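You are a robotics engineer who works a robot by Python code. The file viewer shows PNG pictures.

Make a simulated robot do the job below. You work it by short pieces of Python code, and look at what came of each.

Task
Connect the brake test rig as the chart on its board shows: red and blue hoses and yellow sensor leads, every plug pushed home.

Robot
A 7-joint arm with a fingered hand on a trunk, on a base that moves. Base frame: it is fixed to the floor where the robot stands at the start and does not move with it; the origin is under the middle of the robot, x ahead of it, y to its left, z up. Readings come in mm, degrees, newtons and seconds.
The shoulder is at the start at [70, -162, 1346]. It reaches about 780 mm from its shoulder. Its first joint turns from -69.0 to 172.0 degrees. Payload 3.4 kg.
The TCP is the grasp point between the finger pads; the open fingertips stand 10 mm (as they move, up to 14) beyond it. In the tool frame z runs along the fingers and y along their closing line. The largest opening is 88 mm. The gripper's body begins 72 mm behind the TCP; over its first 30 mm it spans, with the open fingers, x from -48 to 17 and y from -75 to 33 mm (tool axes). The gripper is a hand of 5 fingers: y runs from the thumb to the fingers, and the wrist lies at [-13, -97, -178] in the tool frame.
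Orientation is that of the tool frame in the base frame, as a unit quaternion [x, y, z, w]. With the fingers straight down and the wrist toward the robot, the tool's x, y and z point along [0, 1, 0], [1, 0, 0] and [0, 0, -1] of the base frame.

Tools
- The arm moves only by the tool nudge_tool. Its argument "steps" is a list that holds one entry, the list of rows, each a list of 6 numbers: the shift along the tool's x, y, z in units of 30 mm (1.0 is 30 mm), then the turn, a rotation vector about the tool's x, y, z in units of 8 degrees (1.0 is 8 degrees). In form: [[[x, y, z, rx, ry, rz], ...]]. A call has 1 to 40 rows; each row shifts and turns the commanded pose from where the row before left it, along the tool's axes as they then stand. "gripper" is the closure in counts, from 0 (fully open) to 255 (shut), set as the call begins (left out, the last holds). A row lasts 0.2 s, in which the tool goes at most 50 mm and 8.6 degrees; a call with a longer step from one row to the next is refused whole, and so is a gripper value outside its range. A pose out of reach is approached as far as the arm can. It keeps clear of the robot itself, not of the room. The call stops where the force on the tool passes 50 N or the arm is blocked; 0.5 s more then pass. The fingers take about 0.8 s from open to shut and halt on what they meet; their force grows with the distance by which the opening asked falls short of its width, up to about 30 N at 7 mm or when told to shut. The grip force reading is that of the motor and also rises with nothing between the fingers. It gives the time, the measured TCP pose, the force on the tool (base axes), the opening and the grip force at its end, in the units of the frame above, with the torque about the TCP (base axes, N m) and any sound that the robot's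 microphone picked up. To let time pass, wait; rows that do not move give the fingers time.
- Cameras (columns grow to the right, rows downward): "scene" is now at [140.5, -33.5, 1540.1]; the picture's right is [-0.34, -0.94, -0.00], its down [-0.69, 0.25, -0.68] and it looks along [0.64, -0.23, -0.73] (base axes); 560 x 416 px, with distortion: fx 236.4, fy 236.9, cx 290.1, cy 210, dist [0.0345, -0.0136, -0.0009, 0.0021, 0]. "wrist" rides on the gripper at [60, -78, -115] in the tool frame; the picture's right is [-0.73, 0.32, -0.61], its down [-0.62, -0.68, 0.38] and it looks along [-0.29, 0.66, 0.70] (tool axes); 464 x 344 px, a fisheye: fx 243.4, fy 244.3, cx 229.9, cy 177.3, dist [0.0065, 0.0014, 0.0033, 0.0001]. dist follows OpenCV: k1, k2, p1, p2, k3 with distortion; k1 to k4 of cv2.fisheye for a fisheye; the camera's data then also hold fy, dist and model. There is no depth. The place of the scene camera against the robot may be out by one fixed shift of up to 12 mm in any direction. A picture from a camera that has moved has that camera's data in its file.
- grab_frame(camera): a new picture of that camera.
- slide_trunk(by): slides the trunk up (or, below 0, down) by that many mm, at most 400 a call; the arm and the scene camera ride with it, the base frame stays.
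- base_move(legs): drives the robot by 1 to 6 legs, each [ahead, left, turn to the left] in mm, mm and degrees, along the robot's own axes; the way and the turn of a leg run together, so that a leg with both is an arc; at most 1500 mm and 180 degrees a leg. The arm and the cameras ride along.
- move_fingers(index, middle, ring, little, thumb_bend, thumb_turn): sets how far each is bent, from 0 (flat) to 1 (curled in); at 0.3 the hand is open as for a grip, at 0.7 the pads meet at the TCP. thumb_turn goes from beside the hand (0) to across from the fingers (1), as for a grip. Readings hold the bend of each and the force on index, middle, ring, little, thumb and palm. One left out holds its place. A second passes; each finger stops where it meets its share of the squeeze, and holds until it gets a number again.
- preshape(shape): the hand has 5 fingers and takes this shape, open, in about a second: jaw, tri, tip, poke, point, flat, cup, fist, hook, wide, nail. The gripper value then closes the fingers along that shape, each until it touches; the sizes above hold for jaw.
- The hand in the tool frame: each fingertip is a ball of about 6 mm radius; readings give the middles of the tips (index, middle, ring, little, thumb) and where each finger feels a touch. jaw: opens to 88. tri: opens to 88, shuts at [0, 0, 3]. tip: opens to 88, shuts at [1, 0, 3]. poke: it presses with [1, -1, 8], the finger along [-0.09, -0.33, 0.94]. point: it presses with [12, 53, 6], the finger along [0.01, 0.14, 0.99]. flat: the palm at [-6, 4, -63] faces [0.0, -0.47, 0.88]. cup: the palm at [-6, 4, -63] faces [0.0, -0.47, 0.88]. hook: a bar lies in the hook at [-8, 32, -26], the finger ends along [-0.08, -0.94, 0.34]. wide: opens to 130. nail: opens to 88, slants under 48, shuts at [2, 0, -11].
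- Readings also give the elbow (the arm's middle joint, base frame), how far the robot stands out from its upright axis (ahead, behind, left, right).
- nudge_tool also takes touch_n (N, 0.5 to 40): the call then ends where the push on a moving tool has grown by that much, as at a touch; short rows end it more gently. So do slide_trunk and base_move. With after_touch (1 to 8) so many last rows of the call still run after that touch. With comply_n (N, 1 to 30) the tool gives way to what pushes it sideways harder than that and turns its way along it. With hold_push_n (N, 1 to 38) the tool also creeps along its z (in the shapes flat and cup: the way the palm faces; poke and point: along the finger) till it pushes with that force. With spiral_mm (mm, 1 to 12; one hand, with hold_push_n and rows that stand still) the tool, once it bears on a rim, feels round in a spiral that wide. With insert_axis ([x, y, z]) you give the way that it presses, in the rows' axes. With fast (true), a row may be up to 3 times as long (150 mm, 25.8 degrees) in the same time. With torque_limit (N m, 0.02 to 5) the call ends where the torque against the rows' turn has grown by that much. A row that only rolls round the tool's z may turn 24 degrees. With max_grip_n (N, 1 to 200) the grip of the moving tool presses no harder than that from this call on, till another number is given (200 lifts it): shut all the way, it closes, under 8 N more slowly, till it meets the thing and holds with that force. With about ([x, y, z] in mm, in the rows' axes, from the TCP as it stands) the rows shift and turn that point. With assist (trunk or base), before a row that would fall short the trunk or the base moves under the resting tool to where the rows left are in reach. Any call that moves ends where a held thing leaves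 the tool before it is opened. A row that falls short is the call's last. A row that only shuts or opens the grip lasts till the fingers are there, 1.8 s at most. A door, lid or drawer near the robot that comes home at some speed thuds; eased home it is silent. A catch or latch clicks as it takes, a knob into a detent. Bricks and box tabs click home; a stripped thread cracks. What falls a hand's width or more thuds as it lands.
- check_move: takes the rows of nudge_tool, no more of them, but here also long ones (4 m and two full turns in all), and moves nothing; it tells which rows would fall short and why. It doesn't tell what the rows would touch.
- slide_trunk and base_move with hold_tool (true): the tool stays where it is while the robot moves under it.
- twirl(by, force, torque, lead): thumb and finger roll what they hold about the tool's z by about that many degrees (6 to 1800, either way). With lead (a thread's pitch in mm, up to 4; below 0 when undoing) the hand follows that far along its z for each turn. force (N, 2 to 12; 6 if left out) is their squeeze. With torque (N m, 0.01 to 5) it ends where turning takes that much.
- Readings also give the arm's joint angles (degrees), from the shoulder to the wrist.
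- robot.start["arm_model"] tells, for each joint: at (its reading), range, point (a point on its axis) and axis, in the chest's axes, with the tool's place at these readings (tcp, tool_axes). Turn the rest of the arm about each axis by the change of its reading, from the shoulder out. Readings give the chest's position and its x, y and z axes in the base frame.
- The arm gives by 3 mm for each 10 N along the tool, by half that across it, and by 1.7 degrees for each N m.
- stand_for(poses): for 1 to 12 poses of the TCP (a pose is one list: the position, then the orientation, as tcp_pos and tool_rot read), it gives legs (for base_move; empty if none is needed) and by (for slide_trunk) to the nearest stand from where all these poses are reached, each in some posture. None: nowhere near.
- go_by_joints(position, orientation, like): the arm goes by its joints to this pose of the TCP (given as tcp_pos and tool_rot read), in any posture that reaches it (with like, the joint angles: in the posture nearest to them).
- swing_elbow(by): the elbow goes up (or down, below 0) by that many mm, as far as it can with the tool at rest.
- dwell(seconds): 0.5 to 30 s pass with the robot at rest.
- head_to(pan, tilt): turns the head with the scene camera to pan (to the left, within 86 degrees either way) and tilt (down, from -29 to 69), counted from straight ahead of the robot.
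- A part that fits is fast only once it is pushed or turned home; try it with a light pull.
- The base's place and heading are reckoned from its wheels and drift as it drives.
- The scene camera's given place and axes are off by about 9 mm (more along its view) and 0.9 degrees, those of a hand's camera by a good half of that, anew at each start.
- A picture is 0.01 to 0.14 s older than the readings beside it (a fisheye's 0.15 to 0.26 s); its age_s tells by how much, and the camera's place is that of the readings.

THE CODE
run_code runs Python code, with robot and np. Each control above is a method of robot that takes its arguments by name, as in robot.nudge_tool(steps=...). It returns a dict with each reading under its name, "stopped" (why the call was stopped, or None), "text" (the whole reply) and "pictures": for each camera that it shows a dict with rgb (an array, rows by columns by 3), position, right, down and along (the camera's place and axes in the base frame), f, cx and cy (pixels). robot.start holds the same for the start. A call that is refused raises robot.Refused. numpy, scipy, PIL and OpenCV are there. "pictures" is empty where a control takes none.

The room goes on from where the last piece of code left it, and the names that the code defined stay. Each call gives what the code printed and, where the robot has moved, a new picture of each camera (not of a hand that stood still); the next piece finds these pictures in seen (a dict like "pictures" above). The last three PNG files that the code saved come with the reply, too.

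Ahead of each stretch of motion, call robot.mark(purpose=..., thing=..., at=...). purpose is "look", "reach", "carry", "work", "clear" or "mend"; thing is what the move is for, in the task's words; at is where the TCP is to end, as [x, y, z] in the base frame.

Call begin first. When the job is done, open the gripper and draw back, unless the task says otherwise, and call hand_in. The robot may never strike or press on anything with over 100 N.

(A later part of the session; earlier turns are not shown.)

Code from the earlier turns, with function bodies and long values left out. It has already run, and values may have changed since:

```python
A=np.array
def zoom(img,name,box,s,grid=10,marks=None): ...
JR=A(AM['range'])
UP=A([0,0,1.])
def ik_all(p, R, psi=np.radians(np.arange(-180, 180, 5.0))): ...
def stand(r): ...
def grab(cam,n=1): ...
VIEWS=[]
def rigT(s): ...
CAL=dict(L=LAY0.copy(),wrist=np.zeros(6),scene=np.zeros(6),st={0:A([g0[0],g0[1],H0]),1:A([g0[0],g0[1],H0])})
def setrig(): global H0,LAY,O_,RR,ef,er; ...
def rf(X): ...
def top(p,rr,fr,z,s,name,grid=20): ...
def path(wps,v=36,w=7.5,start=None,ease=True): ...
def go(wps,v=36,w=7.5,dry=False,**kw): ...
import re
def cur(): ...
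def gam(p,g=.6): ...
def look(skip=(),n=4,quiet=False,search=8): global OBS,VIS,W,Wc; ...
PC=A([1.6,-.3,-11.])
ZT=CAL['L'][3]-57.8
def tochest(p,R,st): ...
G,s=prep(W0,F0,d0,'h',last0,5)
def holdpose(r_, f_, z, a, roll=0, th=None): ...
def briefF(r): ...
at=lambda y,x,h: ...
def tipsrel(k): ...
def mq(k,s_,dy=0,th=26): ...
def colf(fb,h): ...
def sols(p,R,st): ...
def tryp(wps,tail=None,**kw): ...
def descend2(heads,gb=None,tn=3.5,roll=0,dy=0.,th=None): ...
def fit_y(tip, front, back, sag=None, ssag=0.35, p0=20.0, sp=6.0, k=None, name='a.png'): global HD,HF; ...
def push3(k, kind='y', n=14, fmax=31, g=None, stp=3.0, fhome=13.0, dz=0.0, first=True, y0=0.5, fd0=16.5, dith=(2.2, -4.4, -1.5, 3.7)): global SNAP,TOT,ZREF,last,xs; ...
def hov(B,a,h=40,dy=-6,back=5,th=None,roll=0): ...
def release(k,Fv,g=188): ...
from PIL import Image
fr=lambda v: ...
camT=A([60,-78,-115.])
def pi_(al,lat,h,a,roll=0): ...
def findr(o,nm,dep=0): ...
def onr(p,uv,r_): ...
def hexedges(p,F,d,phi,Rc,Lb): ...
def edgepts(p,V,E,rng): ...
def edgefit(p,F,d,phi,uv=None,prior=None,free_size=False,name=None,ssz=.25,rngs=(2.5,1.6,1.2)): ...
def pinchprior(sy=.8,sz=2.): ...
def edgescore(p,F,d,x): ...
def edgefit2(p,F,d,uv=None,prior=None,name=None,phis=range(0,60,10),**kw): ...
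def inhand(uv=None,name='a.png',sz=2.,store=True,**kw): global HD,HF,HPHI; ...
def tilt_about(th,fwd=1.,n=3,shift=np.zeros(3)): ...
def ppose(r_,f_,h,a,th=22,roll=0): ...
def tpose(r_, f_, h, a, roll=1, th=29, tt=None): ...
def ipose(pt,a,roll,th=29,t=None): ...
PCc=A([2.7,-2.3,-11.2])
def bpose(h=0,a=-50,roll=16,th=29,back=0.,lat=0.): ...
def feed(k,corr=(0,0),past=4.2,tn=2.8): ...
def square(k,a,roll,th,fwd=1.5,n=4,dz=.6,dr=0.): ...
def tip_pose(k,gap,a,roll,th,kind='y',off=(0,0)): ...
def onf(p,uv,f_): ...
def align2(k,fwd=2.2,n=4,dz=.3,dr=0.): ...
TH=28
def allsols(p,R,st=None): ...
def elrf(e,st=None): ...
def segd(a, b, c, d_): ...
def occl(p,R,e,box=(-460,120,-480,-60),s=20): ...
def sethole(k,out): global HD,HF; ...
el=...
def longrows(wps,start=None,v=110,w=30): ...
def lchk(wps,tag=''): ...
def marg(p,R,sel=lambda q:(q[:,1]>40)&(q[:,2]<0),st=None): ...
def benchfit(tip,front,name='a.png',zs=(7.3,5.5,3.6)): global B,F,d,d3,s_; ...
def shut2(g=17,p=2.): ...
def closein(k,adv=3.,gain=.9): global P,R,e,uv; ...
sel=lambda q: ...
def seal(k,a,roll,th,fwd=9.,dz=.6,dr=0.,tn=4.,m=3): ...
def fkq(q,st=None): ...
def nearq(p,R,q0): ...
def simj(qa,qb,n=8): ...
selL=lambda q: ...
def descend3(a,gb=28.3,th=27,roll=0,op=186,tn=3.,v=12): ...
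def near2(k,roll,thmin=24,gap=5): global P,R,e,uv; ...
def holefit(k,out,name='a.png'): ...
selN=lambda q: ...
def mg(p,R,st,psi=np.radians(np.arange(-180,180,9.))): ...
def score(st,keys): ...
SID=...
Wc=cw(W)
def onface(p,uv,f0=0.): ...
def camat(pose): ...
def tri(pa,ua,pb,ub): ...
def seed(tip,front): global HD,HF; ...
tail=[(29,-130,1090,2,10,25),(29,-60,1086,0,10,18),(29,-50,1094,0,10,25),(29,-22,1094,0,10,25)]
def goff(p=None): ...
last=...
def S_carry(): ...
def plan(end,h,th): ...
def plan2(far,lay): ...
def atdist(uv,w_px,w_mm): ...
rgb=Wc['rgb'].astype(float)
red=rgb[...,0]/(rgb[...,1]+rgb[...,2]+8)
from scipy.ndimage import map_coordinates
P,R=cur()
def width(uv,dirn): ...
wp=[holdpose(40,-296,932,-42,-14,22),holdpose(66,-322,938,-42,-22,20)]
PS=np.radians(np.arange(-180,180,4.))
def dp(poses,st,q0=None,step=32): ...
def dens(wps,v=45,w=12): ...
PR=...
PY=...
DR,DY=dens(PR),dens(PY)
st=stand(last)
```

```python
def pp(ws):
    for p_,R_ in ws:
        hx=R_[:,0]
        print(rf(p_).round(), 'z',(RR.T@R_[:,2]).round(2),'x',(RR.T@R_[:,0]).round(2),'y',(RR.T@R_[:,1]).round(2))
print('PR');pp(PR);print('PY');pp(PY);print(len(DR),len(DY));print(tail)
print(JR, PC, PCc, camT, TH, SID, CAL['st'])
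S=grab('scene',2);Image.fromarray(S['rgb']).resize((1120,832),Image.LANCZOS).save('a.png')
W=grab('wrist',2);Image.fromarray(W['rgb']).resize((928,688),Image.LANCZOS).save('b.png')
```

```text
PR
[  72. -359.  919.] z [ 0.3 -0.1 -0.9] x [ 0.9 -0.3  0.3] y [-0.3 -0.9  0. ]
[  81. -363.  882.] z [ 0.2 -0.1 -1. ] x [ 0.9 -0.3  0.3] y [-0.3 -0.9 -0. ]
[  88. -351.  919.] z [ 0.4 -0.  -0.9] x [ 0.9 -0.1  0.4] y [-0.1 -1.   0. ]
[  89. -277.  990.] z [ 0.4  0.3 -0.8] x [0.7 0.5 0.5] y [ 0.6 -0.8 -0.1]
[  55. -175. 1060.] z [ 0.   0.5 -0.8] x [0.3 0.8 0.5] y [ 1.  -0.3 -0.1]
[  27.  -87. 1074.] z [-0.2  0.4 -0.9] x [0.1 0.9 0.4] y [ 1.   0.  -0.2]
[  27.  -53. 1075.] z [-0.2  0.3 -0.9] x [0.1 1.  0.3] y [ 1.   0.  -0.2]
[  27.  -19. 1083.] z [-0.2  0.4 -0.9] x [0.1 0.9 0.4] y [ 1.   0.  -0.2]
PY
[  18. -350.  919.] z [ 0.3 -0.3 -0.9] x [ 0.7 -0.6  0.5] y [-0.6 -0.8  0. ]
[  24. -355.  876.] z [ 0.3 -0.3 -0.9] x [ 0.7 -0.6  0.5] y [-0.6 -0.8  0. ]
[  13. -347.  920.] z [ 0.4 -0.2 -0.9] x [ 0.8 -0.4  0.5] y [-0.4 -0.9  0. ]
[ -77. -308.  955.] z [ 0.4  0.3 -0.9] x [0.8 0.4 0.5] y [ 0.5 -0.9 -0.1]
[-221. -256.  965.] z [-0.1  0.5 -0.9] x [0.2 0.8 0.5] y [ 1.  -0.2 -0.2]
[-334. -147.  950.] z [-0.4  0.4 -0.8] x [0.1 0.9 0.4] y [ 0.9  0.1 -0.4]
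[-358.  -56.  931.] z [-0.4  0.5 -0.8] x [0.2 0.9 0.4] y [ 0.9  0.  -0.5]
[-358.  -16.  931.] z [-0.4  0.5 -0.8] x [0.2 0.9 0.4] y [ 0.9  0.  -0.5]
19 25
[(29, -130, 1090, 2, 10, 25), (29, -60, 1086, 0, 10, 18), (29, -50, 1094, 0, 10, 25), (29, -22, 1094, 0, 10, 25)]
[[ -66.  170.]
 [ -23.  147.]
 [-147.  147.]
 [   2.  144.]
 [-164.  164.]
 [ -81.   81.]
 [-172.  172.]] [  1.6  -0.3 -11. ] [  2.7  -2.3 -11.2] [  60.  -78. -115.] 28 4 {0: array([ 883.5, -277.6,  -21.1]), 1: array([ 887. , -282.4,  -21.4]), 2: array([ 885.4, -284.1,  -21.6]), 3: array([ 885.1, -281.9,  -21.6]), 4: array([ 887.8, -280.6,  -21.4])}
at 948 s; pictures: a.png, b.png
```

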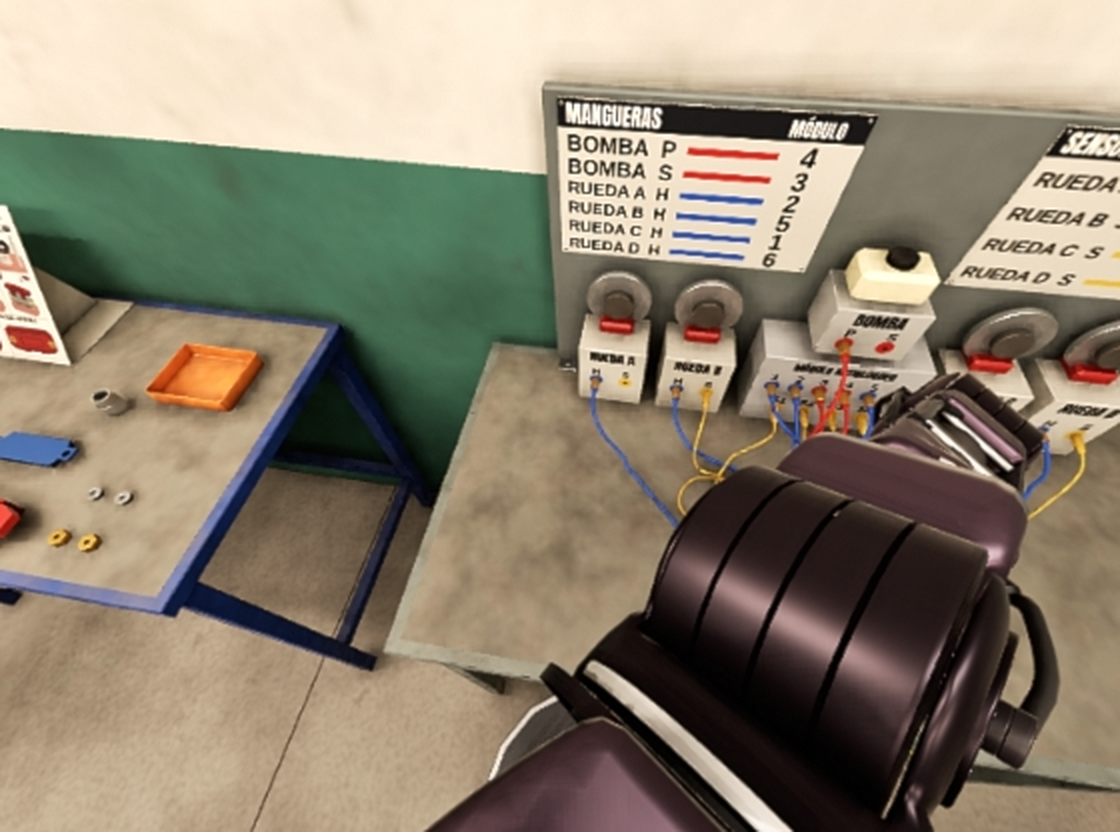

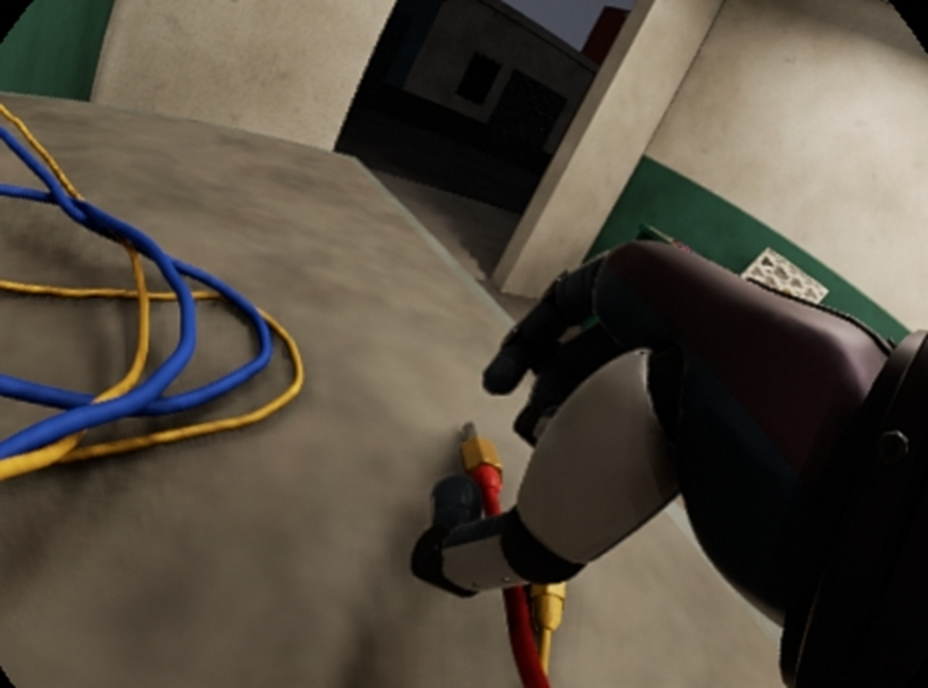

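```python
import time
print(len(PS))
t0=time.time();resR=[];resY=[]
for rb in (-300,-200,-100,0,100):
  for fb in (-686,-630):
    for h in (-20,10,35,57,80,105):
      for zc in (1448,1390,1330):
        st=(rb,fb,h,zc)
        a=dp(DR,st);b=dp(DY,st)
        if a[0]>5: resR.append((round(a[0]),st,a[1][0].round().astype(int).tolist(),a[1][-1].round().astype(int).tolist()))
        if b[0]>5: resY.append((round(b[0]),st,b[1][0].round().astype(int).tolist(),b[1][-1].round().astype(int).tolist()))
  print(rb,time.time()-t0)
  if time.time()-t0>100: break
for x_ in sorted(resR,key=lambda x:-x[0])[:25]: print('R',x_)
for x_ in sorted(resY,key=lambda x:-x[0])[:25]: print('Y',x_)
```

```text
90
-300 3.1434547901153564
-200 7.007503986358643
-100 10.562404155731201
0 13.899679899215698
100 16.724549770355225
R (31, (-100, -630, 105, 1448), [-30, 51, -107, 68, 62, 52, -36], [-35, 83, -111, 83, -59, -26, 2])
R (27, (0, -686, 80, 1448), [-6, 76, -87, 85, -16, 32, 30], [-18, 104, -63, 87, -104, 34, 14])
R (25, (-300, -686, 57, 1330), [-35, 91, -79, 80, -6, 43, -9], [46, 117, -97, 80, -104, 42, -39])
R (21, (-200, -630, 57, 1448), [-38, 72, -51, 82, 123, -38, -141], [-37, 110, -51, 97, 43, -28, -145])
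R (21, (-100, -686, 80, 1390), [-22, 82, -90, 90, 11, 33, -5], [29, 115, -108, 90, -107, 32, 0])
R (19, (-200, -686, 57, 1448), [-5, 75, -89, 71, -34, 42, 24], [7, 99, -72, 82, -118, 39, -5])
R (18, (-300, -686, 57, 1390), [-15, 80, -96, 66, -10, 45, -4], [38, 109, -103, 75, -105, 31, -29])
R (18, (-200, -630, 105, 1390), [-42, 43, -111, 60, -113, -64, 135], [-45, 69, -125, 74, -61, -47, 16])
R (16, (-200, -686, 35, 1330), [69, 11, 127, 101, -106, -66, 134], [79, 2, 93, 91, -76, -53, 41])
R (16, (-200, -686, 57, 1330), [-25, 98, -74, 98, -29, 36, 20], [12, 117, -71, 93, -105, 42, -17])
R (16, (-200, -630, 105, 1330), [122, 128, 91, 74, -125, -57, 130], [145, 114, 26, 79, -56, -64, 23])
R (15, (-200, -630, 35, 1448), [47, 6, 132, 86, -89, -67, 139], [58, -4, 95, 95, -54, -52, 40])
R (15, (100, -686, 105, 1330), [110, 86, 132, 105, 44, 43, -16], [85, 62, 107, 88, -96, -43, 59])
R (14, (-300, -686, 10, 1448), [56, 8, 127, 53, 60, 67, -19], [55, 0, 62, 54, 121, 55, -111])
R (14, (-300, -686, 35, 1330), [64, 28, 128, 87, -112, -66, 130], [73, 18, 89, 82, -66, -59, 34])
R (14, (-300, -630, 35, 1330), [59, 25, 129, 98, -101, -64, 118], [70, 13, 90, 98, -58, -65, 23])
R (14, (-200, -686, 35, 1448), [51, 12, 132, 75, -99, -68, 149], [59, 4, 91, 79, -64, -50, 53])
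R (14, (-200, -686, 35, 1390), [60, 11, 130, 89, 78, 67, -40], [69, 3, 93, 86, 111, 52, -134])
R (14, (-100, -686, 80, 1330), [-9, 93, -107, 102, 16, 32, -12], [-36, 122, -86, 95, -118, -5, 39])
R (13, (-200, -686, 105, 1330), [115, 129, 101, 61, -139, -63, 144], [124, 112, 52, 59, -70, -54, 35])
R (13, (-100, -686, 105, 1448), [-37, 50, -98, 54, 48, 59, -22], [-27, 76, -129, 65, -82, -29, 36])
R (12, (-300, -686, 35, 1390), [51, 26, 130, 75, -104, -70, 137], [57, 18, 85, 77, -55, -62, 43])
R (12, (-300, -630, 35, 1448), [38, 21, 133, 71, -91, -68, 137], [41, 12, 84, 87, -39, -66, 44])
R (12, (-300, -630, 35, 1390), [47, 22, 131, 86, -94, -68, 126], [56, 12, 89, 94, -48, -66, 31])
R (12, (-200, -630, 35, 1390), [55, 6, 131, 100, -91, -67, 130], [63, -4, 89, 102, -58, -59, 37])
Y (26, (-100, -630, 105, 1448), [-38, 53, -87, 64, 48, 59, -4], [2, 74, -78, 53, -90, 28, 19])
Y (14, (-200, -630, 80, 1448), [-25, 63, -96, 65, 30, 50, -1], [44, 70, -112, 69, -119, 37, 35])
Y (14, (0, -686, 105, 1330), [-22, 83, -108, 92, 52, 63, -6], [-8, 68, 0, 38, -124, 67, -12])
Y (12, (-100, -630, 80, 1448), [-14, 71, -92, 81, 19, 37, 13], [52, 57, -113, 52, -104, 43, 21])
Y (9, (-200, -686, 57, 1448), [12, 72, -106, 65, -14, 51, 34], [57, 37, -120, 32, -95, 41, -2])
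Y (8, (-300, -686, 80, 1330), [111, 114, 126, 57, 14, 66, -2], [147, 79, 135, 84, 70, -23, -153])
Y (8, (-200, -686, 80, 1330), [-26, 83, -103, 82, 33, 57, -8], [-20, 83, -19, 78, -118, 57, 10])
Y (8, (-100, -630, 57, 1448), [3, 72, -82, 87, -46, 39, 68], [60, 20, -135, 22, -79, 46, 1])
Y (8, (0, -630, 80, 1390), [-21, 83, -68, 103, -7, 26, 44], [69, 45, -136, 39, -77, 48, 9])
Y (7, (-100, -686, 105, 1330), [109, 112, 121, 80, 38, 63, -6], [64, 54, 136, 62, 85, 37, -88])
Y (6, (-300, -686, 35, 1448), [35, 64, -119, 51, -33, 64, 37], [60, 20, -130, 25, -88, 38, -13])
Y (6, (-200, -686, 80, 1448), [-37, 60, -70, 50, 7, 60, 15], [25, 66, -79, 48, -110, 39, 6])
Y (6, (-200, -630, 57, 1448), [-36, 69, -42, 78, 131, -48, -126], [64, 43, -129, 59, 69, -43, -154])
Y (6, (-100, -630, 35, 1330), [61, 75, -116, 112, -68, 55, 99], [78, 1, -139, 31, -80, 58, 0])
Y (5, (-300, -630, 57, 1448), [-42, 64, -41, 58, 141, -56, -148], [65, 56, -136, 72, 55, -37, -143])
Y (5, (-100, -630, 80, 1390), [-7, 81, -104, 95, 27, 35, 4], [73, 64, -135, 68, -103, 44, 28])
at 948 s; pictures: none, as the robot has not moved
```

```python
print(last['text'][:2500])
res=[]
t0=time.time()
for rb in (-200,-150,-100,-50,0,50):
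  for fb in (-686,-660,-630):
    for h in (80,90,100,110,120,130):
      for zc in (1448,1410):
        st=(rb,fb,h,zc)
        a=dp(DR,st)
        if a[0]<10: continue
        b=dp(DY,st)
        if b[0]>10: res.append((round(min(a[0],b[0])),round(a[0]),round(b[0]),st,a[1][0].round().astype(int).tolist(),a[1][-1].round().astype(int).tolist(),b[1][0].round().astype(int).tolist(),b[1][-1].round().astype(int).tolist()))
for x_ in sorted(res,key=lambda x:-x[0])[:25]: print(x_)
```

```text
time_s: 948.4
tcp_pos: [561.3, -227.6, 928.5]
tool_rot: [0.838, -0.482, 0.048, 0.251]
ft_force: [0.0, 0.2, 0.4]
wrist_torque: [0.01, 0.0, -0.01]
width: 32.7
grasp_force: 0.1
shape: nail
bend: [0.64, 0.93, 0.95, 0.96, 0.44, 1.0]
finger forces: [0.0, 0.1, 0.0, 0.1, 0.0, 0.1]
fingertips: [[1.5, 22.0, -8.6], [-7.2, -2.6, -39.3], [-21.1, -6.5, -45.8], [-29.8, -6.5, -52.4], [1.2, -23.0, -12.0]]
joint angles: [156.6, 115.0, 123.7, 68.7, 67.8, -69.6, -159.8]
elbow: [625.2, -87.6, 1303.9]
joints allow a turn about the tool's z of: [110.0, -60.0]
trunk travel left (down, up): [-936.0, 4.0]
robot x, y, heading: [354.6, 247.6, 35.6]
stands out: [261.0, 261.0, 261.0, 562.0]
chest position: [355.0, 247.1, 1449.5]
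chest axes: [[0.8144, 0.5803, 0.0009], [-0.5803, 0.8144, 0.0025], [0.0008, -0.0026, 1.0]]
head pan, tilt: [-48.0, 55.0]
(23, 29, 23, (-150, -630, 100, 1448), [-30, 48, -112, 62, 62, 55, -37], [-37, 82, -110, 81, -57, -28, -2], [-40, 51, -88, 58, 44, 60, -5], [5, 77, -83, 62, -103, 26, 31])
(19, 24, 19, (-150, -630, 90, 1448), [-26, 58, -104, 71, 47, 42, -33], [-22, 94, -109, 88, -38, -18, -35], [-27, 60, -97, 67, 41, 53, -5], [37, 72, -110, 63, -108, 32, 32])
(19, 19, 22, (-100, -630, 110, 1448), [-32, 46, -108, 64, -114, -58, 145], [-32, 75, -123, 79, -62, -33, 15], [-43, 48, -84, 59, 49, 63, -4], [-21, 72, -54, 51, -88, 28, 14])
(18, 22, 18, (-50, -630, 120, 1448), [-35, 44, -105, 65, -111, -62, 147], [-43, 69, -115, 75, -68, -33, 28], [-45, 45, -81, 58, 53, 66, -1], [-12, 66, -82, 30, -35, 28, -18])
(14, 14, 15, (-100, -660, 80, 1448), [-14, 71, -98, 80, 14, 31, -5], [-13, 105, -87, 91, -128, 18, 40], [-14, 71, -91, 75, 15, 43, 17], [48, 53, -109, 37, -94, 42, 6])
(13, 19, 13, (-50, -660, 90, 1410), [-17, 76, -99, 91, 34, 32, -19], [-13, 109, -98, 94, -129, 9, 50], [-11, 76, -102, 85, 36, 45, 4], [48, 64, -107, 42, -90, 44, 6])
(13, 13, 16, (-50, -630, 90, 1448), [-16, 68, -100, 86, 36, 29, -20], [8, 105, -111, 98, -136, 21, 52], [-18, 69, -91, 81, 32, 40, 7], [42, 59, -103, 41, -95, 43, 12])
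(13, 13, 16, (0, -630, 100, 1410), [-17, 73, -104, 96, 53, 34, -32], [2, 109, -116, 100, -139, 11, 64], [-14, 74, -103, 90, 51, 46, -4], [35, 68, -92, 42, -91, 46, 9])
at 948 s; pictures: none, as the robot has not moved
```

```python
seenS=set()
for v in VIEWS:
    if v['cam']=='scene':
        O,R_=rigT(CAL['st'][v['st']]);c=(A(v['p']['position'])-O)@R_;al=A(v['p']['along'])@R_
        print(v['st'],c.round(),al.round(2))
res=[]
for rb in (-175,-150,-125,-100,-75,-50):
  for fb in (-665,-645):
    for h in (90,95,100,105,110):
      for zc in (1448,1425):
        st=(rb,fb,h,zc)
        a=dp(DR,st)
        if a[0]<12: continue
        b=dp(DY,st)
        if b[0]>12: res.append((round(min(a[0],b[0])),round(a[0]),round(b[0]),st,a[1][0].round().astype(int).tolist(),a[1][-1].round().astype(int).tolist(),b[1][0].round().astype(int).tolist(),b[1][-1].round().astype(int).tolist()))
for x_ in sorted(res,key=lambda x:-x[0])[:25]: print(x_)
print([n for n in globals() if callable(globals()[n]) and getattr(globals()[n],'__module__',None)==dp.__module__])
```

```text
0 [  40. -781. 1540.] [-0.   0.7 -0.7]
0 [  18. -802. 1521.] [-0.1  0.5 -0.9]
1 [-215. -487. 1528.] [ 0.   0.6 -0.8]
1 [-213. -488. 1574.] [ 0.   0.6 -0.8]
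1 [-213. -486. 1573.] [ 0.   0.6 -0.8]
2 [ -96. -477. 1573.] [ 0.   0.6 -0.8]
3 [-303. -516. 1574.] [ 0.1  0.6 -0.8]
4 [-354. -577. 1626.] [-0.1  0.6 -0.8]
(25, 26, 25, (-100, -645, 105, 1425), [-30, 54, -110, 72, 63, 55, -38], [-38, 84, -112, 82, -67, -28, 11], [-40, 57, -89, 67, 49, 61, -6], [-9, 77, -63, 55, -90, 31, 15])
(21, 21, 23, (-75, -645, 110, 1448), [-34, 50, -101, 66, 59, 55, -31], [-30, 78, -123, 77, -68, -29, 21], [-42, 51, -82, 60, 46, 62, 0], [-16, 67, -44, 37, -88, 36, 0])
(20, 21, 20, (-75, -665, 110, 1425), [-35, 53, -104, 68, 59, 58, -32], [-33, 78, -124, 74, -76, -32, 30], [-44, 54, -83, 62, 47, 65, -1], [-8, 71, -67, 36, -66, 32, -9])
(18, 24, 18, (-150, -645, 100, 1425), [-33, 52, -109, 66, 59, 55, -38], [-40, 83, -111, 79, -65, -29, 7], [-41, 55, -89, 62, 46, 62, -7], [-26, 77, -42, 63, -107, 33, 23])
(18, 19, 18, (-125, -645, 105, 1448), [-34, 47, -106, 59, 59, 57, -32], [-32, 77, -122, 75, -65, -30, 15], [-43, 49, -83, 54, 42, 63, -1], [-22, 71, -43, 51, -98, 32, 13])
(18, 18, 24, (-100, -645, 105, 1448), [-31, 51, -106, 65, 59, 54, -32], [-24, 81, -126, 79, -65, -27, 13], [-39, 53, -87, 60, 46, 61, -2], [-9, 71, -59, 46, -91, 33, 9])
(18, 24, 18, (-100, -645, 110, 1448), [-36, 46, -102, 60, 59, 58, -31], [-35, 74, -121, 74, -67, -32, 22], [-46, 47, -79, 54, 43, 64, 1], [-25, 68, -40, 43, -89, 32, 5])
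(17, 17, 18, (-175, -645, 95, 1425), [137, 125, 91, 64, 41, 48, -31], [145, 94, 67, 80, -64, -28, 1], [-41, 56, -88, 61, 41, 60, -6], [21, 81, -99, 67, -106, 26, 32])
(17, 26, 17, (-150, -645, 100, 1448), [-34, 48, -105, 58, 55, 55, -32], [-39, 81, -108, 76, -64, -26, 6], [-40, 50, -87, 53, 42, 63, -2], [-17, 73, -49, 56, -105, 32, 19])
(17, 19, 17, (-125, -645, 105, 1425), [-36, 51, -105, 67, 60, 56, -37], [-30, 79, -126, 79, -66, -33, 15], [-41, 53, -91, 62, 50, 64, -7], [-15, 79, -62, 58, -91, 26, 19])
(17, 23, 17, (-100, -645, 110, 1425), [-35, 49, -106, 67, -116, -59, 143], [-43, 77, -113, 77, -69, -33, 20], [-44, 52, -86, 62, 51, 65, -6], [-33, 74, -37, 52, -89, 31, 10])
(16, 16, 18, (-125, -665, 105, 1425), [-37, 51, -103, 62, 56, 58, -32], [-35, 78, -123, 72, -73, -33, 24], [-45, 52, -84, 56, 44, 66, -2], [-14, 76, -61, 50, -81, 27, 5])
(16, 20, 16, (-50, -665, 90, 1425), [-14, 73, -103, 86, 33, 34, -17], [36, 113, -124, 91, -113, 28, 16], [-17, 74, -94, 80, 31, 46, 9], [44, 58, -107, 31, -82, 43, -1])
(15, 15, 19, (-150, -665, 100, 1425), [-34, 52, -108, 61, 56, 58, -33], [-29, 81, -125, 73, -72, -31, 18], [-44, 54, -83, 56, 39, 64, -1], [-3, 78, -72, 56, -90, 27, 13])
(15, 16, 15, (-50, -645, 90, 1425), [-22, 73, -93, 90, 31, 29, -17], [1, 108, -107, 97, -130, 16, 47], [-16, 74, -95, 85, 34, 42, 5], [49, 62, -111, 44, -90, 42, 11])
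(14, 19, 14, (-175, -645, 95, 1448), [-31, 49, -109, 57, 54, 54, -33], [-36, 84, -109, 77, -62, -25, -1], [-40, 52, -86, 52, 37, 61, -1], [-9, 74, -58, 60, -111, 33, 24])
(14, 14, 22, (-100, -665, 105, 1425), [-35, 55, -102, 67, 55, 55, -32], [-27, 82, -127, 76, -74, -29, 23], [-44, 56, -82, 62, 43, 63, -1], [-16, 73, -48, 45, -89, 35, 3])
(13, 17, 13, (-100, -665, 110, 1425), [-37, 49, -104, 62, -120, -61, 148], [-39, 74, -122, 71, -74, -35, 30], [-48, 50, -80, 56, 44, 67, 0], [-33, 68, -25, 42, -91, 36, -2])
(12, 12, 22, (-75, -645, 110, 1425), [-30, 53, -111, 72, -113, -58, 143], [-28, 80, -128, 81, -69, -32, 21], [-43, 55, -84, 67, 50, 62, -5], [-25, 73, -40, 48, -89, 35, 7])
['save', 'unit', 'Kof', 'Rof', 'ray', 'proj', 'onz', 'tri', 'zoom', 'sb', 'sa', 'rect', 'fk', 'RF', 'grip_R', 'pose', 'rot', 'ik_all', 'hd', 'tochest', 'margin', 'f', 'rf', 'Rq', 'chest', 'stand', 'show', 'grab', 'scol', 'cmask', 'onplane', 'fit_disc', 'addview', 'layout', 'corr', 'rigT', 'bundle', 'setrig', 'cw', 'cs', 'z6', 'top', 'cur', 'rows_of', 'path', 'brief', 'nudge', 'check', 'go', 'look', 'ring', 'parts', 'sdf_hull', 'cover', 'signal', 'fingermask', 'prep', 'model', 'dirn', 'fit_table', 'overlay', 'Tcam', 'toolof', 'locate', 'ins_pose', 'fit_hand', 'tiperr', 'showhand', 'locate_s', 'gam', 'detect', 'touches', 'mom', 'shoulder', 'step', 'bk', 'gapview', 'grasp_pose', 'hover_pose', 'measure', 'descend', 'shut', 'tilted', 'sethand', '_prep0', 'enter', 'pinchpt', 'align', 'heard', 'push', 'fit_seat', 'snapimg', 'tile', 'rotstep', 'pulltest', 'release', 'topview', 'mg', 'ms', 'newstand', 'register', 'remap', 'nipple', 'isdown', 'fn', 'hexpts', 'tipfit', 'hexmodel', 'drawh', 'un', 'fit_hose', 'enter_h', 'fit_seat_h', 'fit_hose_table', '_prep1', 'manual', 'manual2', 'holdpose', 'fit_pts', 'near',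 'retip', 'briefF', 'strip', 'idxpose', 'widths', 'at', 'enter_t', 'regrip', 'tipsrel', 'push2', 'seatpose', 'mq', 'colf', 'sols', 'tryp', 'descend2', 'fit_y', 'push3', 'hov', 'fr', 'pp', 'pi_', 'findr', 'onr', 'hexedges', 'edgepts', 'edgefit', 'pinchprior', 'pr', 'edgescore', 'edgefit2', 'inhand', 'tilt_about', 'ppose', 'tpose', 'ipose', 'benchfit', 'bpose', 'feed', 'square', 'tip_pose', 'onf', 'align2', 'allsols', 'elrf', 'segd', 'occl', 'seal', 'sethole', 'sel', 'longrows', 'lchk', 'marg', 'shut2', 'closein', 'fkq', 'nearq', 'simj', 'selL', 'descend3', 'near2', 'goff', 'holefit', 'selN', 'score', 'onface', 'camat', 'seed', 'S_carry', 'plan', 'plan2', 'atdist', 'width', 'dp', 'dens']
at 948 s; pictures: none, as the robot has not moved
```

```python
st0=stand(last);print(st0)
for zc in (1320,1335,1350,1365,1380,1395):
    st=st0[:3]+(zc,);m,qs=dp(DR,st)
    print(zc,round(m),None if m<0 else (qs[0].round().astype(int).tolist(),qs[-1].round().astype(int).tolist()))
st=st0[:3]+(1350,);m,qs=dp(DR,st)
for q in qs:
    p_,R_,e_,w_=fkq(q,st);print(q.round().astype(int),'tcp',rf(p_).round(),'el',rf(e_).round(),'wr',rf(w_).round())
```

```text
(np.float64(-297.0441842126924), np.float64(-688.5433160697239), np.float64(56.86324469187036), np.float64(1449.5))
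1320 12 ([127, 86, 117, 82, -3, 43, -12], [76, 48, 102, 80, -68, -54, 23])
1335 8 ([108, 89, 139, 79, -6, 43, -8], [70, 47, 103, 80, -64, -56, 25])
1350 18 ([-19, 88, -92, 76, -10, 44, -5], [41, 114, -98, 79, -104, 38, -36])
1365 12 ([-5, 85, -108, 73, -8, 44, -6], [42, 112, -100, 77, -105, 37, -34])
1380 19 ([-17, 83, -92, 69, -12, 45, -3], [44, 110, -103, 76, -106, 35, -32])
1395 -1 None
[-19  88 -92  76 -10  44  -5] tcp [  72. -359.  919.] el [ -88. -265. 1314.] wr [  33. -244. 1082.]
[ -12   80 -104   65    3   47  -18] tcp [  81. -363.  882.] el [ -84. -278. 1272.] wr [  55. -253. 1050.]
[-24  84 -86  72 -17  41  -4] tcp [  86. -359.  895.] el [ -82. -274. 1292.] wr [  34. -250. 1058.]
[-48  88 -58  79 -36  38  11] tcp [  88. -352.  917.] el [ -86. -266. 1315.] wr [  12. -247. 1072.]
[-33  92 -74  86 -46  33  18] tcp [  88. -343.  932.] el [ -97. -257. 1332.] wr [  -5. -250. 1086.]
[-13  95 -92  92 -64  31  29] tcp [  88. -331.  946.] el [ -97. -256. 1350.] wr [ -19. -254. 1100.]
[  11   99 -110   96  -83   35   40] tcp [  88. -316.  959.] el [ -87. -264. 1368.] wr [ -31. -257. 1112.]
[  23  102 -118  100  -98   40   46] tcp [  89. -300.  972.] el [ -75. -274. 1383.] wr [ -40. -260. 1123.]
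[  32  106 -122  104 -110   45   48] tcp [  89. -283.  985.] el [ -63. -287. 1396.] wr [ -47. -263. 1135.]
[  45  112 -128  107 -120   52   43] tcp [  88. -267.  999.] el [ -39. -313. 1407.] wr [ -49. -266. 1149.]
[  53  119 -128  110 -128   58   36] tcp [  84. -250. 1014.] el [ -17. -344. 1415.] wr [ -50. -269. 1165.]
[  56  124 -126  112 -133   60   29] tcp [  77. -232. 1029.] el [  -6. -365. 1422.] wr [ -51. -270. 1182.]
[  54  126 -123  113 -138   58   24] tcp [  69. -212. 1043.] el [  -4. -373. 1433.] wr [ -51. -268. 1197.]
[  54  128 -120  113 -141   55   18] tcp [  60. -189. 1055.] el [  -4. -379. 1440.] wr [ -50. -262. 1209.]
[  53  128 -116  111 -140   50    9] tcp [  50. -162. 1064.] el [  -6. -378. 1444.] wr [ -47. -244. 1222.]
[  47  125 -109  105 -131   43   -2] tcp [  35. -123. 1071.] el [ -21. -357. 1451.] wr [ -47. -209. 1235.]
[  39  121 -103   96 -119   35  -16] tcp [  27.  -85. 1075.] el [ -40. -331. 1453.] wr [ -41. -170. 1246.]
[ 37 116 -97  82 -96  39 -43] tcp [  27.  -52. 1075.] el [ -51. -309. 1434.] wr [ -39. -117. 1256.]
[  41  114  -98   79 -104   38  -36] tcp [  27.  -19. 1083.] el [ -50. -307. 1422.] wr [ -41. -105. 1254.]
at 948 s; pictures: none, as the robot has not moved
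```

```python
qn=A(last['joint angles'])
print('now');simj(qn,qn,1)
for dz in (70,90):
    st=st0[:3]+(1449.5-dz,);m,qs=dp(DR,st);print(dz,m,qs[0].round())
    simj(qn,qs[0],10)
q,el=ik_all(*tochest(*DR[0],st0[:3]+(1370,)),psi=np.radians(np.arange(-180,180,3.)))
s=(q[:,1]>50)&(q[:,1]<125)&(q[:,2]<0)&(q[:,5]>0)
for a_,b_ in zip(q[s],el[s]): print(a_.round(),b_.round())
```

```text
now
tcp [  71. -322.  930.] wrist [ -90. -275. 1044.] cam [  -7. -229. 1020.] el [ -82. -314. 1304.]
tcp [  71. -322.  930.] wrist [ -90. -275. 1044.] cam [  -7. -229. 1020.] el [ -82. -314. 1304.]
Traceback (most recent call last):
  File "code530", line 4, in <module>
    st=st0[:3]+(1449.5-dz,);m,qs=dp(DR,st);print(dz,m,qs[0].round())
                                                      ~~^^^
TypeError: 'int' object is not subscriptable
at 948 s; pictures: none, as the robot has not moved
```

```python
ph,Rh=DR[0];ph=ph+UP*60
q,el=ik_all(*tochest(ph,Rh,st0),psi=np.radians(np.arange(-180,180,3.)))
s=(q[:,1]>45)&(q[:,1]<125)&(q[:,2]<0)&(q[:,5]>0)
for a_,b_ in zip(q[s],el[s]): print(a_.round(),b_.round())
cand=q[s]
for i in (0,len(cand)//2,-1):
    print(cand[i].round());simj(qn,cand[i],10)
```

```text
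[  22.   76. -145.   67.   12.   46.  -17.] [  82. -457.  -92.]
[  18.   77. -139.   67.    8.   45.  -14.] [  76. -459.  -88.]
[  13.   79. -131.   67.    4.   45.  -12.] [  70. -460.  -85.]
[   6.   79. -122.   67.   -1.   45.   -9.] [  64. -460.  -82.]
[  -1.   80. -112.   67.   -5.   45.   -7.] [  58. -461.  -79.]
[ -10.   81. -101.   67.   -9.   45.   -4.] [  51. -461.  -76.]
[-19.  81. -89.  67. -13.  46.  -2.] [  45. -461.  -74.]
[-28.  81. -78.  67. -17.  46.   0.] [  38. -461.  -72.]
[-37.  80. -67.  67. -21.  47.   3.] [  31. -461.  -70.]
[-44.  79. -57.  67. -25.  48.   5.] [  25. -460.  -69.]
[-51.  78. -48.  67. -29.  48.   7.] [  18. -460.  -67.]
[-56.  77. -41.  67. -33.  49.   9.] [  11. -458.  -66.]
[-60.  76. -34.  67. -36.  50.  11.] [   5. -457.  -66.]
[-63.  75. -28.  67. -40.  51.  13.] [  -2. -456.  -65.]
[-65.  73. -23.  67. -43.  53.  15.] [  -9. -454.  -65.]
[  22.   76. -145.   67.   12.   46.  -17.]
tcp [  71. -322.  930.] wrist [ -90. -275. 1044.] cam [  -7. -229. 1020.] el [ -82. -314. 1304.]
tcp [ 279. -391. 1078.] wrist [  80. -373. 1113.] cam [ 156. -312. 1116.] el [ -49. -326. 1337.]
tcp [ 398. -396. 1322.] wrist [ 199. -414. 1287.] cam [ 260. -338. 1299.] el [ -30. -328. 1382.]
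tcp [ 389. -324. 1590.] wrist [ 215. -377. 1500.] cam [ 264. -293. 1511.] el [ -30. -317. 1428.]
tcp [ 247. -185. 1795.] wrist [ 122. -273. 1661.] cam [ 161. -184. 1670.] el [ -49. -296. 1463.]
tcp [  11.  -17. 1854.] wrist [ -36. -144. 1704.] cam [ -11.  -50. 1708.] el [ -79. -271. 1478.]
tcp [-234.  118. 1727.] wrist [-187.  -43. 1613.] cam [-181.   54. 1600.] el [-110. -249. 1469.]
tcp [-383.  153. 1447.] wrist [-262.   -9. 1432.] cam [-268.   77. 1385.] el [-132. -236. 1443.]
tcp [-363.   55. 1134.] wrist [-232.  -52. 1246.] cam [-225.   -2. 1162.] el [-139. -236. 1409.]
tcp [-178. -147.  943.] wrist [-114. -147. 1136.] cam [ -70. -150. 1049.] el [-132. -245. 1378.]
tcp [  72. -359.  979.] wrist [  33. -244. 1142.] cam [ 112. -290. 1108.] el [-115. -261. 1358.]
[-28.  81. -78.  67. -17.  46.   0.]
tcp [  71. -322.  930.] wrist [ -90. -275. 1044.] cam [  -7. -229. 1020.] el [ -82. -314. 1304.]
tcp [ 282. -392. 1076.] wrist [  83. -377. 1115.] cam [ 159. -315. 1119.] el [ -42. -331. 1341.]
tcp [ 403. -410. 1311.] wrist [ 202. -428. 1288.] cam [ 264. -352. 1299.] el [ -21. -336. 1392.]
tcp [ 407. -364. 1574.] wrist [ 223. -405. 1500.] cam [ 276. -324. 1510.] el [ -21. -327. 1442.]
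tcp [ 286. -250. 1796.] wrist [ 140. -315. 1671.] cam [ 189. -231. 1682.] el [ -40. -306. 1480.]
tcp [  66.  -89. 1895.] wrist [  -7. -188. 1734.] cam [  30.  -99. 1748.] el [ -71. -280. 1496.]
tcp [-183.   68. 1810.] wrist [-155.  -72. 1666.] cam [-140.   25. 1672.] el [-101. -256. 1487.]
tcp [-355.  148. 1548.] wrist [-239.  -12. 1500.] cam [-244.   81. 1470.] el [-120. -242. 1459.]
tcp [-360.   88. 1213.] wrist [-225.  -31. 1306.] cam [-221.   31. 1230.] el [-122. -243. 1422.]
tcp [-185. -108.  976.] wrist [-119. -120. 1168.] cam [ -75. -116. 1080.] el [-106. -257. 1391.]
tcp [  72. -359.  979.] wrist [  33. -244. 1142.] cam [ 112. -290. 1108.] el [ -77. -281. 1378.]
[-65.  73. -23.  67. -43.  53.  15.]
tcp [  71. -322.  930.] wrist [ -90. -275. 1044.] cam [  -7. -229. 1020.] el [ -82. -314. 1304.]
tcp [ 283. -378. 1077.] wrist [  85. -369. 1120.] cam [ 159. -306. 1125.] el [ -40. -331. 1348.]
tcp [ 402. -393. 1301.] wrist [ 201. -416. 1290.] cam [ 260. -340. 1303.] el [ -21. -333. 1404.]
tcp [ 412. -356. 1553.] wrist [ 221. -396. 1496.] cam [ 274. -314. 1505.] el [ -27. -320. 1455.]
tcp [ 304. -261. 1775.] wrist [ 143. -312. 1663.] cam [ 195. -230. 1675.] el [ -52. -296. 1487.]
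tcp [  94. -115. 1893.] wrist [   2. -191. 1729.] cam [  45. -106. 1751.] el [ -84. -269. 1494.]
tcp [-158.   41. 1835.] wrist [-141.  -78. 1672.] cam [-126.   17. 1689.] el [-111. -249. 1474.]
tcp [-346.  133. 1588.] wrist [-227.  -14. 1515.] cam [-238.   81. 1496.] el [-121. -242. 1438.]
tcp [-366.   90. 1246.] wrist [-219.  -26. 1324.] cam [-223.   40. 1252.] el [-110. -252. 1401.]
tcp [-193.  -99.  991.] wrist [-119. -112. 1179.] cam [ -79. -106. 1090.] el [ -80. -278. 1379.]
tcp [  72. -359.  979.] wrist [  33. -244. 1142.] cam [ 112. -290. 1108.] el [ -41. -313. 1384.]
at 948 s; pictures: none, as the robot has not moved
```

```python
def dp2(poses,st,sel,step=30,psi=np.radians(np.arange(-180,180,2.5)),elmin=1130):
    lo=JR[:,0].copy();lo[3]=12;prev=None;hist=[]
    for p_,R_ in poses:
        q,el=ik_all(*tochest(p_,R_,st),psi=psi)
        if len(q):
            ok=(el[:,2]+st[3]>elmin)&((el[:,1]<-110)|(el[:,0]>230))&sel(q);q=q[ok]
        if not len(q): return -1,len(hist)
        m=(np.minimum(q-lo,JR[:,1]-q)*[1,1.5,1,1,1,1.3,1]).min(1)
        if prev is None: val=m;bp=None
        else:
            Dm=np.abs(q[:,None]-prev[0][None]).max(2);c=np.where(Dm<step,prev[1][None]-Dm*1e-3,-1);bp=c.argmax(1);val=np.minimum(m,c.max(1))
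        if val.max()<0: return -1,len(hist)
        prev=(q,val);hist.append((q,bp))
    i=prev[1].argmax();best=prev[1][i];qs=[]
    for q,bp in hist[::-1]:
        qs.append(q[i]);i=bp[i] if bp is not None else 0
    return best,A(qs[::-1])
def dens2(wps): return [wps[0]]+path(wps[1:],v=25,w=4,start=wps[0],ease=False)
DR2=dens2(PR);DY2=dens2(PY);print(len(DR2),len(DY2))
selP=lambda q:q[:,2]>-30
res=[];t0=time.time();rR=[];rY=[]
for rb in (-250,-175,-100,-25,50):
  for fb in (-686,-650):
    for h in (75,90,105,120,135):
      for zc in (1448,1400,1350):
        st=(rb,fb,h,zc)
        a=dp2(DR2,st,selP);b=dp2(DY2,st,selP)
        if a[0]>8: rR.append((round(a[0]),st,a[1][0].round().astype(int).tolist(),a[1][-1].round().astype(int).tolist()))
        if b[0]>8: rY.append((round(b[0]),st,b[1][0].round().astype(int).tolist(),b[1][-1].round().astype(int).tolist()))
print(time.time()-t0)
for x_ in sorted(rR,key=lambda x:-x[0])[:30]: print('R',x_)
for x_ in sorted(rY,key=lambda x:-x[0])[:30]: print('Y',x_)
```

```text
36 45
15.698076725006104
R (25, (-25, -686, 120, 1350), [124, 120, 96, 80, -126, -62, 147], [122, 105, 67, 69, -86, -44, 47])
R (24, (-25, -650, 120, 1350), [125, 119, 97, 88, -122, -56, 141], [125, 100, 67, 82, -79, -43, 35])
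R (23, (50, -650, 135, 1350), [119, 124, 103, 86, -121, -63, 149], [120, 113, 65, 72, -85, -49, 54])
R (22, (-25, -650, 120, 1400), [140, 126, 80, 78, -115, -60, 144], [142, 106, 52, 78, -75, -40, 37])
R (20, (-175, -650, 105, 1350), [125, 126, 90, 72, -127, -57, 136], [138, 106, 46, 76, -66, -51, 22])
R (20, (50, -686, 135, 1350), [107, 129, 123, 76, 43, 62, -18], [117, 120, 64, 56, 90, 51, -113])
R (19, (-25, -686, 120, 1400), [137, 127, 83, 68, -121, -65, 152], [135, 110, 56, 64, -84, -41, 51])
R (18, (-175, -686, 105, 1350), [121, 127, 97, 64, -135, -61, 145], [131, 109, 50, 64, -72, -50, 34])
R (15, (50, -650, 135, 1400), [131, 130, 92, 75, -116, -65, 153], [129, 117, 59, 67, -83, -45, 58])
R (14, (-100, -650, 105, 1448), [140, 128, 91, 64, 46, 50, -26], [150, 99, 61, 77, -67, -26, 14])
R (14, (-25, -686, 90, 1448), [141, 110, 118, 78, -2, 35, 13], [114, 74, 123, 83, -97, -1, 32])
R (13, (-100, -650, 120, 1350), [123, 131, 93, 75, -122, -62, 138], [131, 117, 46, 73, -66, -56, 36])
R (11, (-250, -650, 90, 1400), [132, 128, 90, 54, 38, 54, -33], [156, 99, 44, 72, -66, -39, 10])
R (11, (-175, -650, 90, 1350), [125, 109, 102, 86, 39, 41, -39], [65, 76, 127, 90, -65, -46, 12])
R (11, (-100, -686, 105, 1400), [126, 122, 105, 69, 37, 51, -24], [150, 98, 52, 72, -81, -33, 33])
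R (11, (-100, -686, 120, 1350), [117, 133, 103, 66, -133, -64, 148], [125, 121, 49, 59, -71, -54, 47])
R (11, (-100, -650, 75, 1448), [137, 110, 129, 84, 145, -31, -147], [134, 70, 121, 95, 41, -17, -122])
R (11, (50, -686, 135, 1400), [131, 132, 90, 64, -118, -72, 160], [128, 126, 46, 50, -81, -52, 73])
R (9, (-100, -686, 105, 1448), [140, 130, 89, 54, 43, 57, -20], [152, 104, 52, 65, -82, -29, 36])
R (8, (-250, -650, 90, 1350), [134, 121, 79, 68, -129, -56, 134], [98, 93, 102, 76, -73, -40, 9])
R (8, (-25, -650, 120, 1448), [138, 133, 91, 64, 55, 57, -25], [151, 112, 43, 71, -72, -38, 42])
R (8, (50, -650, 105, 1350), [129, 96, 113, 106, 47, 36, -26], [58, 58, 120, 98, -72, -55, 45])
at 948 s; pictures: none, as the robot has not moved
```

```python
def mbest(p_,R_,st,sel=selP,elmin=1130):
    lo=JR[:,0].copy();lo[3]=12
    q,el=ik_all(*tochest(p_,R_,st),psi=np.radians(np.arange(-180,180,3.)))
    if not len(q): return -1,None
    ok=(el[:,2]+st[3]>elmin)&((el[:,1]<-110)|(el[:,0]>230))&sel(q);q=q[ok]
    if not len(q): return -1,None
    m=(np.minimum(q-lo,JR[:,1]-q)*[1,1.5,1,1,1,1.3,1]).min(1);i=m.argmax();return int(m[i]),q[i].round().astype(int).tolist()
rY=[]
for rb in (-300,-225,-150,-75,0):
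  for fb in (-686,-650):
    for h in (20,40,60,75,90,105,120,135,150):
      for zc in (1448,1400,1350,1300):
        st=(rb,fb,h,zc)
        a=mbest(*PY[1],st);b=mbest(*PY[-1],st)
        if min(a[0],b[0])>10:
            c=dp2(DY2,st,selP,step=40)
            rY.append((min(a[0],b[0]),st,a,b,round(c[0]),c[1] if c[0]<0 else (c[1][0].round().astype(int).tolist(),c[1][-1].round().astype(int).tolist())))
for x_ in sorted(rY,key=lambda x:-x[4]-x[0]*.01)[:40]: print(x_)
```

```text
(30, (0, -686, 105, 1300), (30, [121, 100, 116, 91, 44, 57, -1]), (32, [57, 46, 114, 47, -89, -56, 116]), 16, ([130, 92, 99, 98, 50, 63, -8], [42, 43, 96, 47, 118, 69, -60]))
(25, (0, -650, 120, 1300), (25, [112, 116, 119, 88, 50, 62, -8]), (27, [138, 84, 119, 57, -19, 27, -25]), 13, ([103, 110, 122, 95, 51, 65, -12], [28, 49, 117, 57, 120, 69, -68]))
(31, (-75, -686, 90, 1300), (31, [126, 95, 115, 92, 33, 49, 1]), (37, [67, 27, 110, 66, -85, -51, 101]), 12, ([120, 87, 115, 100, 40, 54, -7], [51, 25, 91, 66, 116, 68, -74]))
(33, (0, -650, 105, 1300), (36, [126, 100, 111, 99, 49, 52, -8]), (33, [62, 38, 113, 62, -86, -54, 108]), 11, ([115, 92, 116, 106, 52, 56, -13], [46, 34, 98, 62, 115, 69, -67]))
(30, (0, -686, 90, 1300), (30, [139, 89, 112, 99, 29, 43, 12]), (33, [68, 30, 108, 46, -99, -54, 123]), 11, ([131, 80, 115, 106, 37, 48, 4], [51, 29, 77, 46, 118, 71, -54]))
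(34, (-75, -650, 90, 1300), (34, [136, 95, 105, 100, 38, 44, -7]), (36, [69, 20, 110, 77, -81, -51, 95]), 6, ([134, 87, 102, 107, 43, 47, -12], [55, 17, 95, 77, 114, 66, -80]))
(30, (-75, -650, 105, 1300), (32, [120, 109, 110, 90, 46, 56, -13]), (30, [57, 37, 115, 77, -71, -57, 91]), 6, ([152, 103, 65, 97, -120, -68, 155], [49, 34, 109, 77, -64, -65, 94]))
(19, (-75, -686, 75, 1300), (19, [150, 86, 110, 99, 5, 38, 26]), (40, [72, 12, 106, 61, -95, -50, 111]), 6, ([137, 77, 118, 106, 17, 41, 16], [62, 10, 88, 61, 104, 62, -68]))
(26, (-75, -686, 105, 1300), (26, [113, 111, 120, 82, 39, 60, -4]), (30, [53, 44, 116, 64, -74, -57, 97]), 5, ([151, 104, 64, 89, -123, -73, 161], [88, 61, 138, 64, -130, -26, 107]))
(24, (-225, -686, 60, 1300), (24, [145, 88, 114, 87, -8, 47, 24]), (35, [76, 1, 111, 80, -81, -43, 81]), 5, ([135, 78, 117, 95, 3, 47, 15], [81, 3, 118, 80, 93, 37, -100]))
(28, (-75, -686, 105, 1350), (28, [122, 118, 118, 70, 33, 59, 3]), (30, [39, 42, 116, 54, -66, -58, 106]), 4, ([115, 111, 120, 80, 38, 60, -2], [54, 49, 133, 54, -90, -43, 102]))
(22, (-75, -650, 120, 1300), (22, [109, 128, 121, 77, 43, 64, -9]), (34, [127, 82, 112, 70, 31, 17, -68]), 4, ([114, 120, 103, 85, -126, -72, 161], [58, 65, 141, 70, -89, -41, 85]))
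(16, (-300, -650, 75, 1400), (16, [137, 131, 115, 31, 0, 68, 8]), (35, [45, 14, 112, 81, -44, -54, 70]), 4, ([128, 118, 118, 53, 7, 60, 4], [163, 99, 140, 81, -129, 43, 24]))
(14, (-150, -686, 90, 1448), (14, [147, 136, 105, 26, 15, 70, 17]), (26, [8, 35, 53, 39, -9, -60, 140]), 4, ([-57, 50, -29, 52, -19, 60, 30], [0, 60, -28, 39, -123, 48, -7]))
(21, (-75, -650, 75, 1300), (21, [148, 87, 111, 106, 8, 31, 22]), (40, [73, 4, 107, 72, -90, -49, 105]), 3, ([135, 77, 119, 113, 22, 34, 10], [65, 2, 95, 72, 101, 58, -74]))
(19, (0, -686, 75, 1300), (20, [148, 86, 127, 104, -10, 35, 50]), (19, [62, 18, 76, 31, -78, -66, 137]), 3, ([78, 36, 139, 110, -107, -75, 164], [62, 18, 73, 31, -76, -67, 137]))
(34, (-150, -650, 90, 1400), (34, [135, 121, 112, 64, 20, 51, 7]), (39, [-17, 75, -29, 70, -120, 50, 18]), 2, ([131, 112, 111, 76, 28, 49, 0], [166, 103, 145, 70, -119, 49, 19]))
(27, (-150, -650, 105, 1300), (27, [112, 121, 117, 77, 38, 60, -12]), (29, [141, 73, 115, 85, -55, 6, 3]), 2, ([124, 114, 90, 85, -127, -69, 155], [46, 37, 118, 85, -57, -65, 79]))
(24, (0, -650, 120, 1350), (27, [119, 123, 120, 77, 44, 59, 0]), (24, [21, 49, 123, 45, -61, -62, 119]), 2, ([111, 116, 122, 86, 47, 61, -5], [14, 46, 113, 45, -48, -68, 124]))
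(22, (-300, -686, 75, 1300), (22, [117, 110, 121, 59, 13, 63, -1]), (33, [67, 23, 113, 89, -61, -53, 57]), 2, ([106, 102, 124, 69, 20, 63, -7], [56, 20, 104, 89, -53, -64, 65]))
(31, (-300, -686, 60, 1300), (31, [135, 94, 115, 72, -1, 55, 11]), (39, [71, 5, 107, 87, -66, -50, 65]), 1, ([129, 85, 113, 81, 9, 55, 3], [57, 3, 91, 87, -56, -65, 75]))
(18, (-150, -686, 60, 1350), (18, [150, 97, 128, 86, -33, 46, 52]), (36, [69, 1, 110, 58, -96, -42, 110]), 1, ([60, 34, 142, 95, -104, -77, 158], [64, 0, 99, 58, -86, -48, 109]))
(18, (-75, -650, 105, 1448), (18, [147, 134, 91, 46, 43, 63, 7]), (25, [1, 37, 64, 37, -9, -62, 146]), 1, ([-62, 13, 34, 63, -80, 78, 58], [-12, 63, -30, 37, -107, 44, 0]))
(17, (0, -650, 75, 1300), (17, [145, 87, 129, 110, -12, 27, 50]), (38, [75, 8, 108, 51, -109, -51, 129]), 1, ([76, 32, 141, 117, -101, -75, 158], [75, 8, 110, 51, -111, -50, 129]))
(34, (-150, -650, 90, 1300), (39, [126, 104, 107, 89, 38, 51, -13]), (34, [65, 23, 112, 88, -67, -54, 78]), 0, ([124, 96, 102, 97, 43, 54, -19], [56, 20, 104, 88, 119, 64, -97]))
(30, (-75, -650, 105, 1350), (35, [126, 117, 111, 79, 41, 54, -5]), (30, [45, 35, 116, 68, -65, -57, 99]), 0, ([120, 109, 112, 88, 45, 56, -11], [151, 88, 135, 68, -84, 32, 16]))
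(18, (0, -686, 105, 1350), (33, [133, 108, 110, 80, 39, 55, 6]), (18, [26, 47, 81, 30, -40, -67, 136]), 0, ([128, 100, 109, 89, 44, 58, 0], [44, 49, 119, 30, 92, 54, -51]))
(17, (-300, -650, 90, 1300), (17, [110, 131, 127, 50, 14, 68, -5]), (30, [136, 70, 117, 96, -13, -10, -49]), 0, ([116, 121, 99, 61, -141, -71, 159], [121, 66, 124, 96, -40, -14, -16]))
(16, (-150, -686, 60, 1300), (16, [140, 85, 131, 97, -19, 42, 42]), (32, [79, -1, 114, 67, -101, -41, 103]), 0, ([74, 39, 137, 104, -113, -71, 155], [69, -4, 96, 67, -83, -53, 103]))
(16, (0, -650, 135, 1300), (16, [104, 135, 128, 75, 43, 68, -1]), (29, [138, 100, 86, 41, 39, 38, -58]), 0, ([109, 127, 109, 83, -124, -78, 169], [139, 100, 84, 41, -140, -38, 122]))
(36, (-225, -650, 75, 1300), (38, [128, 98, 109, 86, 23, 47, -6]), (36, [69, 10, 110, 94, -63, -53, 68]), -1, 0)
(35, (-225, -686, 75, 1300), (35, [130, 98, 109, 79, 20, 54, 0]), (37, [69, 16, 109, 84, -69, -51, 73]), -1, 0)
(35, (-225, -650, 75, 1350), (35, [133, 107, 112, 75, 13, 47, 5]), (36, [60, 9, 110, 87, -59, -51, 74]), -1, 8)
(34, (-300, -650, 60, 1300), (34, [136, 93, 110, 80, 4, 48, 6]), (35, [74, 0, 112, 97, -62, -48, 57]), -1, 26)
(34, (-150, -650, 90, 1350), (37, [133, 111, 106, 78, 32, 50, -4]), (34, [54, 21, 111, 80, -61, -55, 86]), -1, 11)
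(34, (-75, -650, 90, 1350), (34, [135, 104, 113, 89, 28, 41, 5]), (38, [58, 20, 109, 69, -75, -52, 102]), -1, 7)
(33, (-225, -686, 75, 1350), (33, [137, 107, 110, 67, 11, 55, 9]), (38, [58, 16, 108, 76, -63, -51, 80]), -1, 31)
(33, (-150, -686, 90, 1350), (33, [128, 112, 113, 70, 24, 55, 4]), (44, [-21, 85, -29, 69, -107, 47, 11]), -1, 10)
(33, (-75, -650, 105, 1400), (33, [134, 125, 108, 65, 36, 55, 3]), (37, [-29, 75, -26, 56, -102, 43, 11]), -1, 22)
(33, (0, -650, 105, 1350), (35, [135, 107, 108, 88, 44, 49, -1]), (33, [50, 38, 114, 52, -79, -55, 117]), -1, 9)
at 948 s; pictures: none, as the robot has not moved
```

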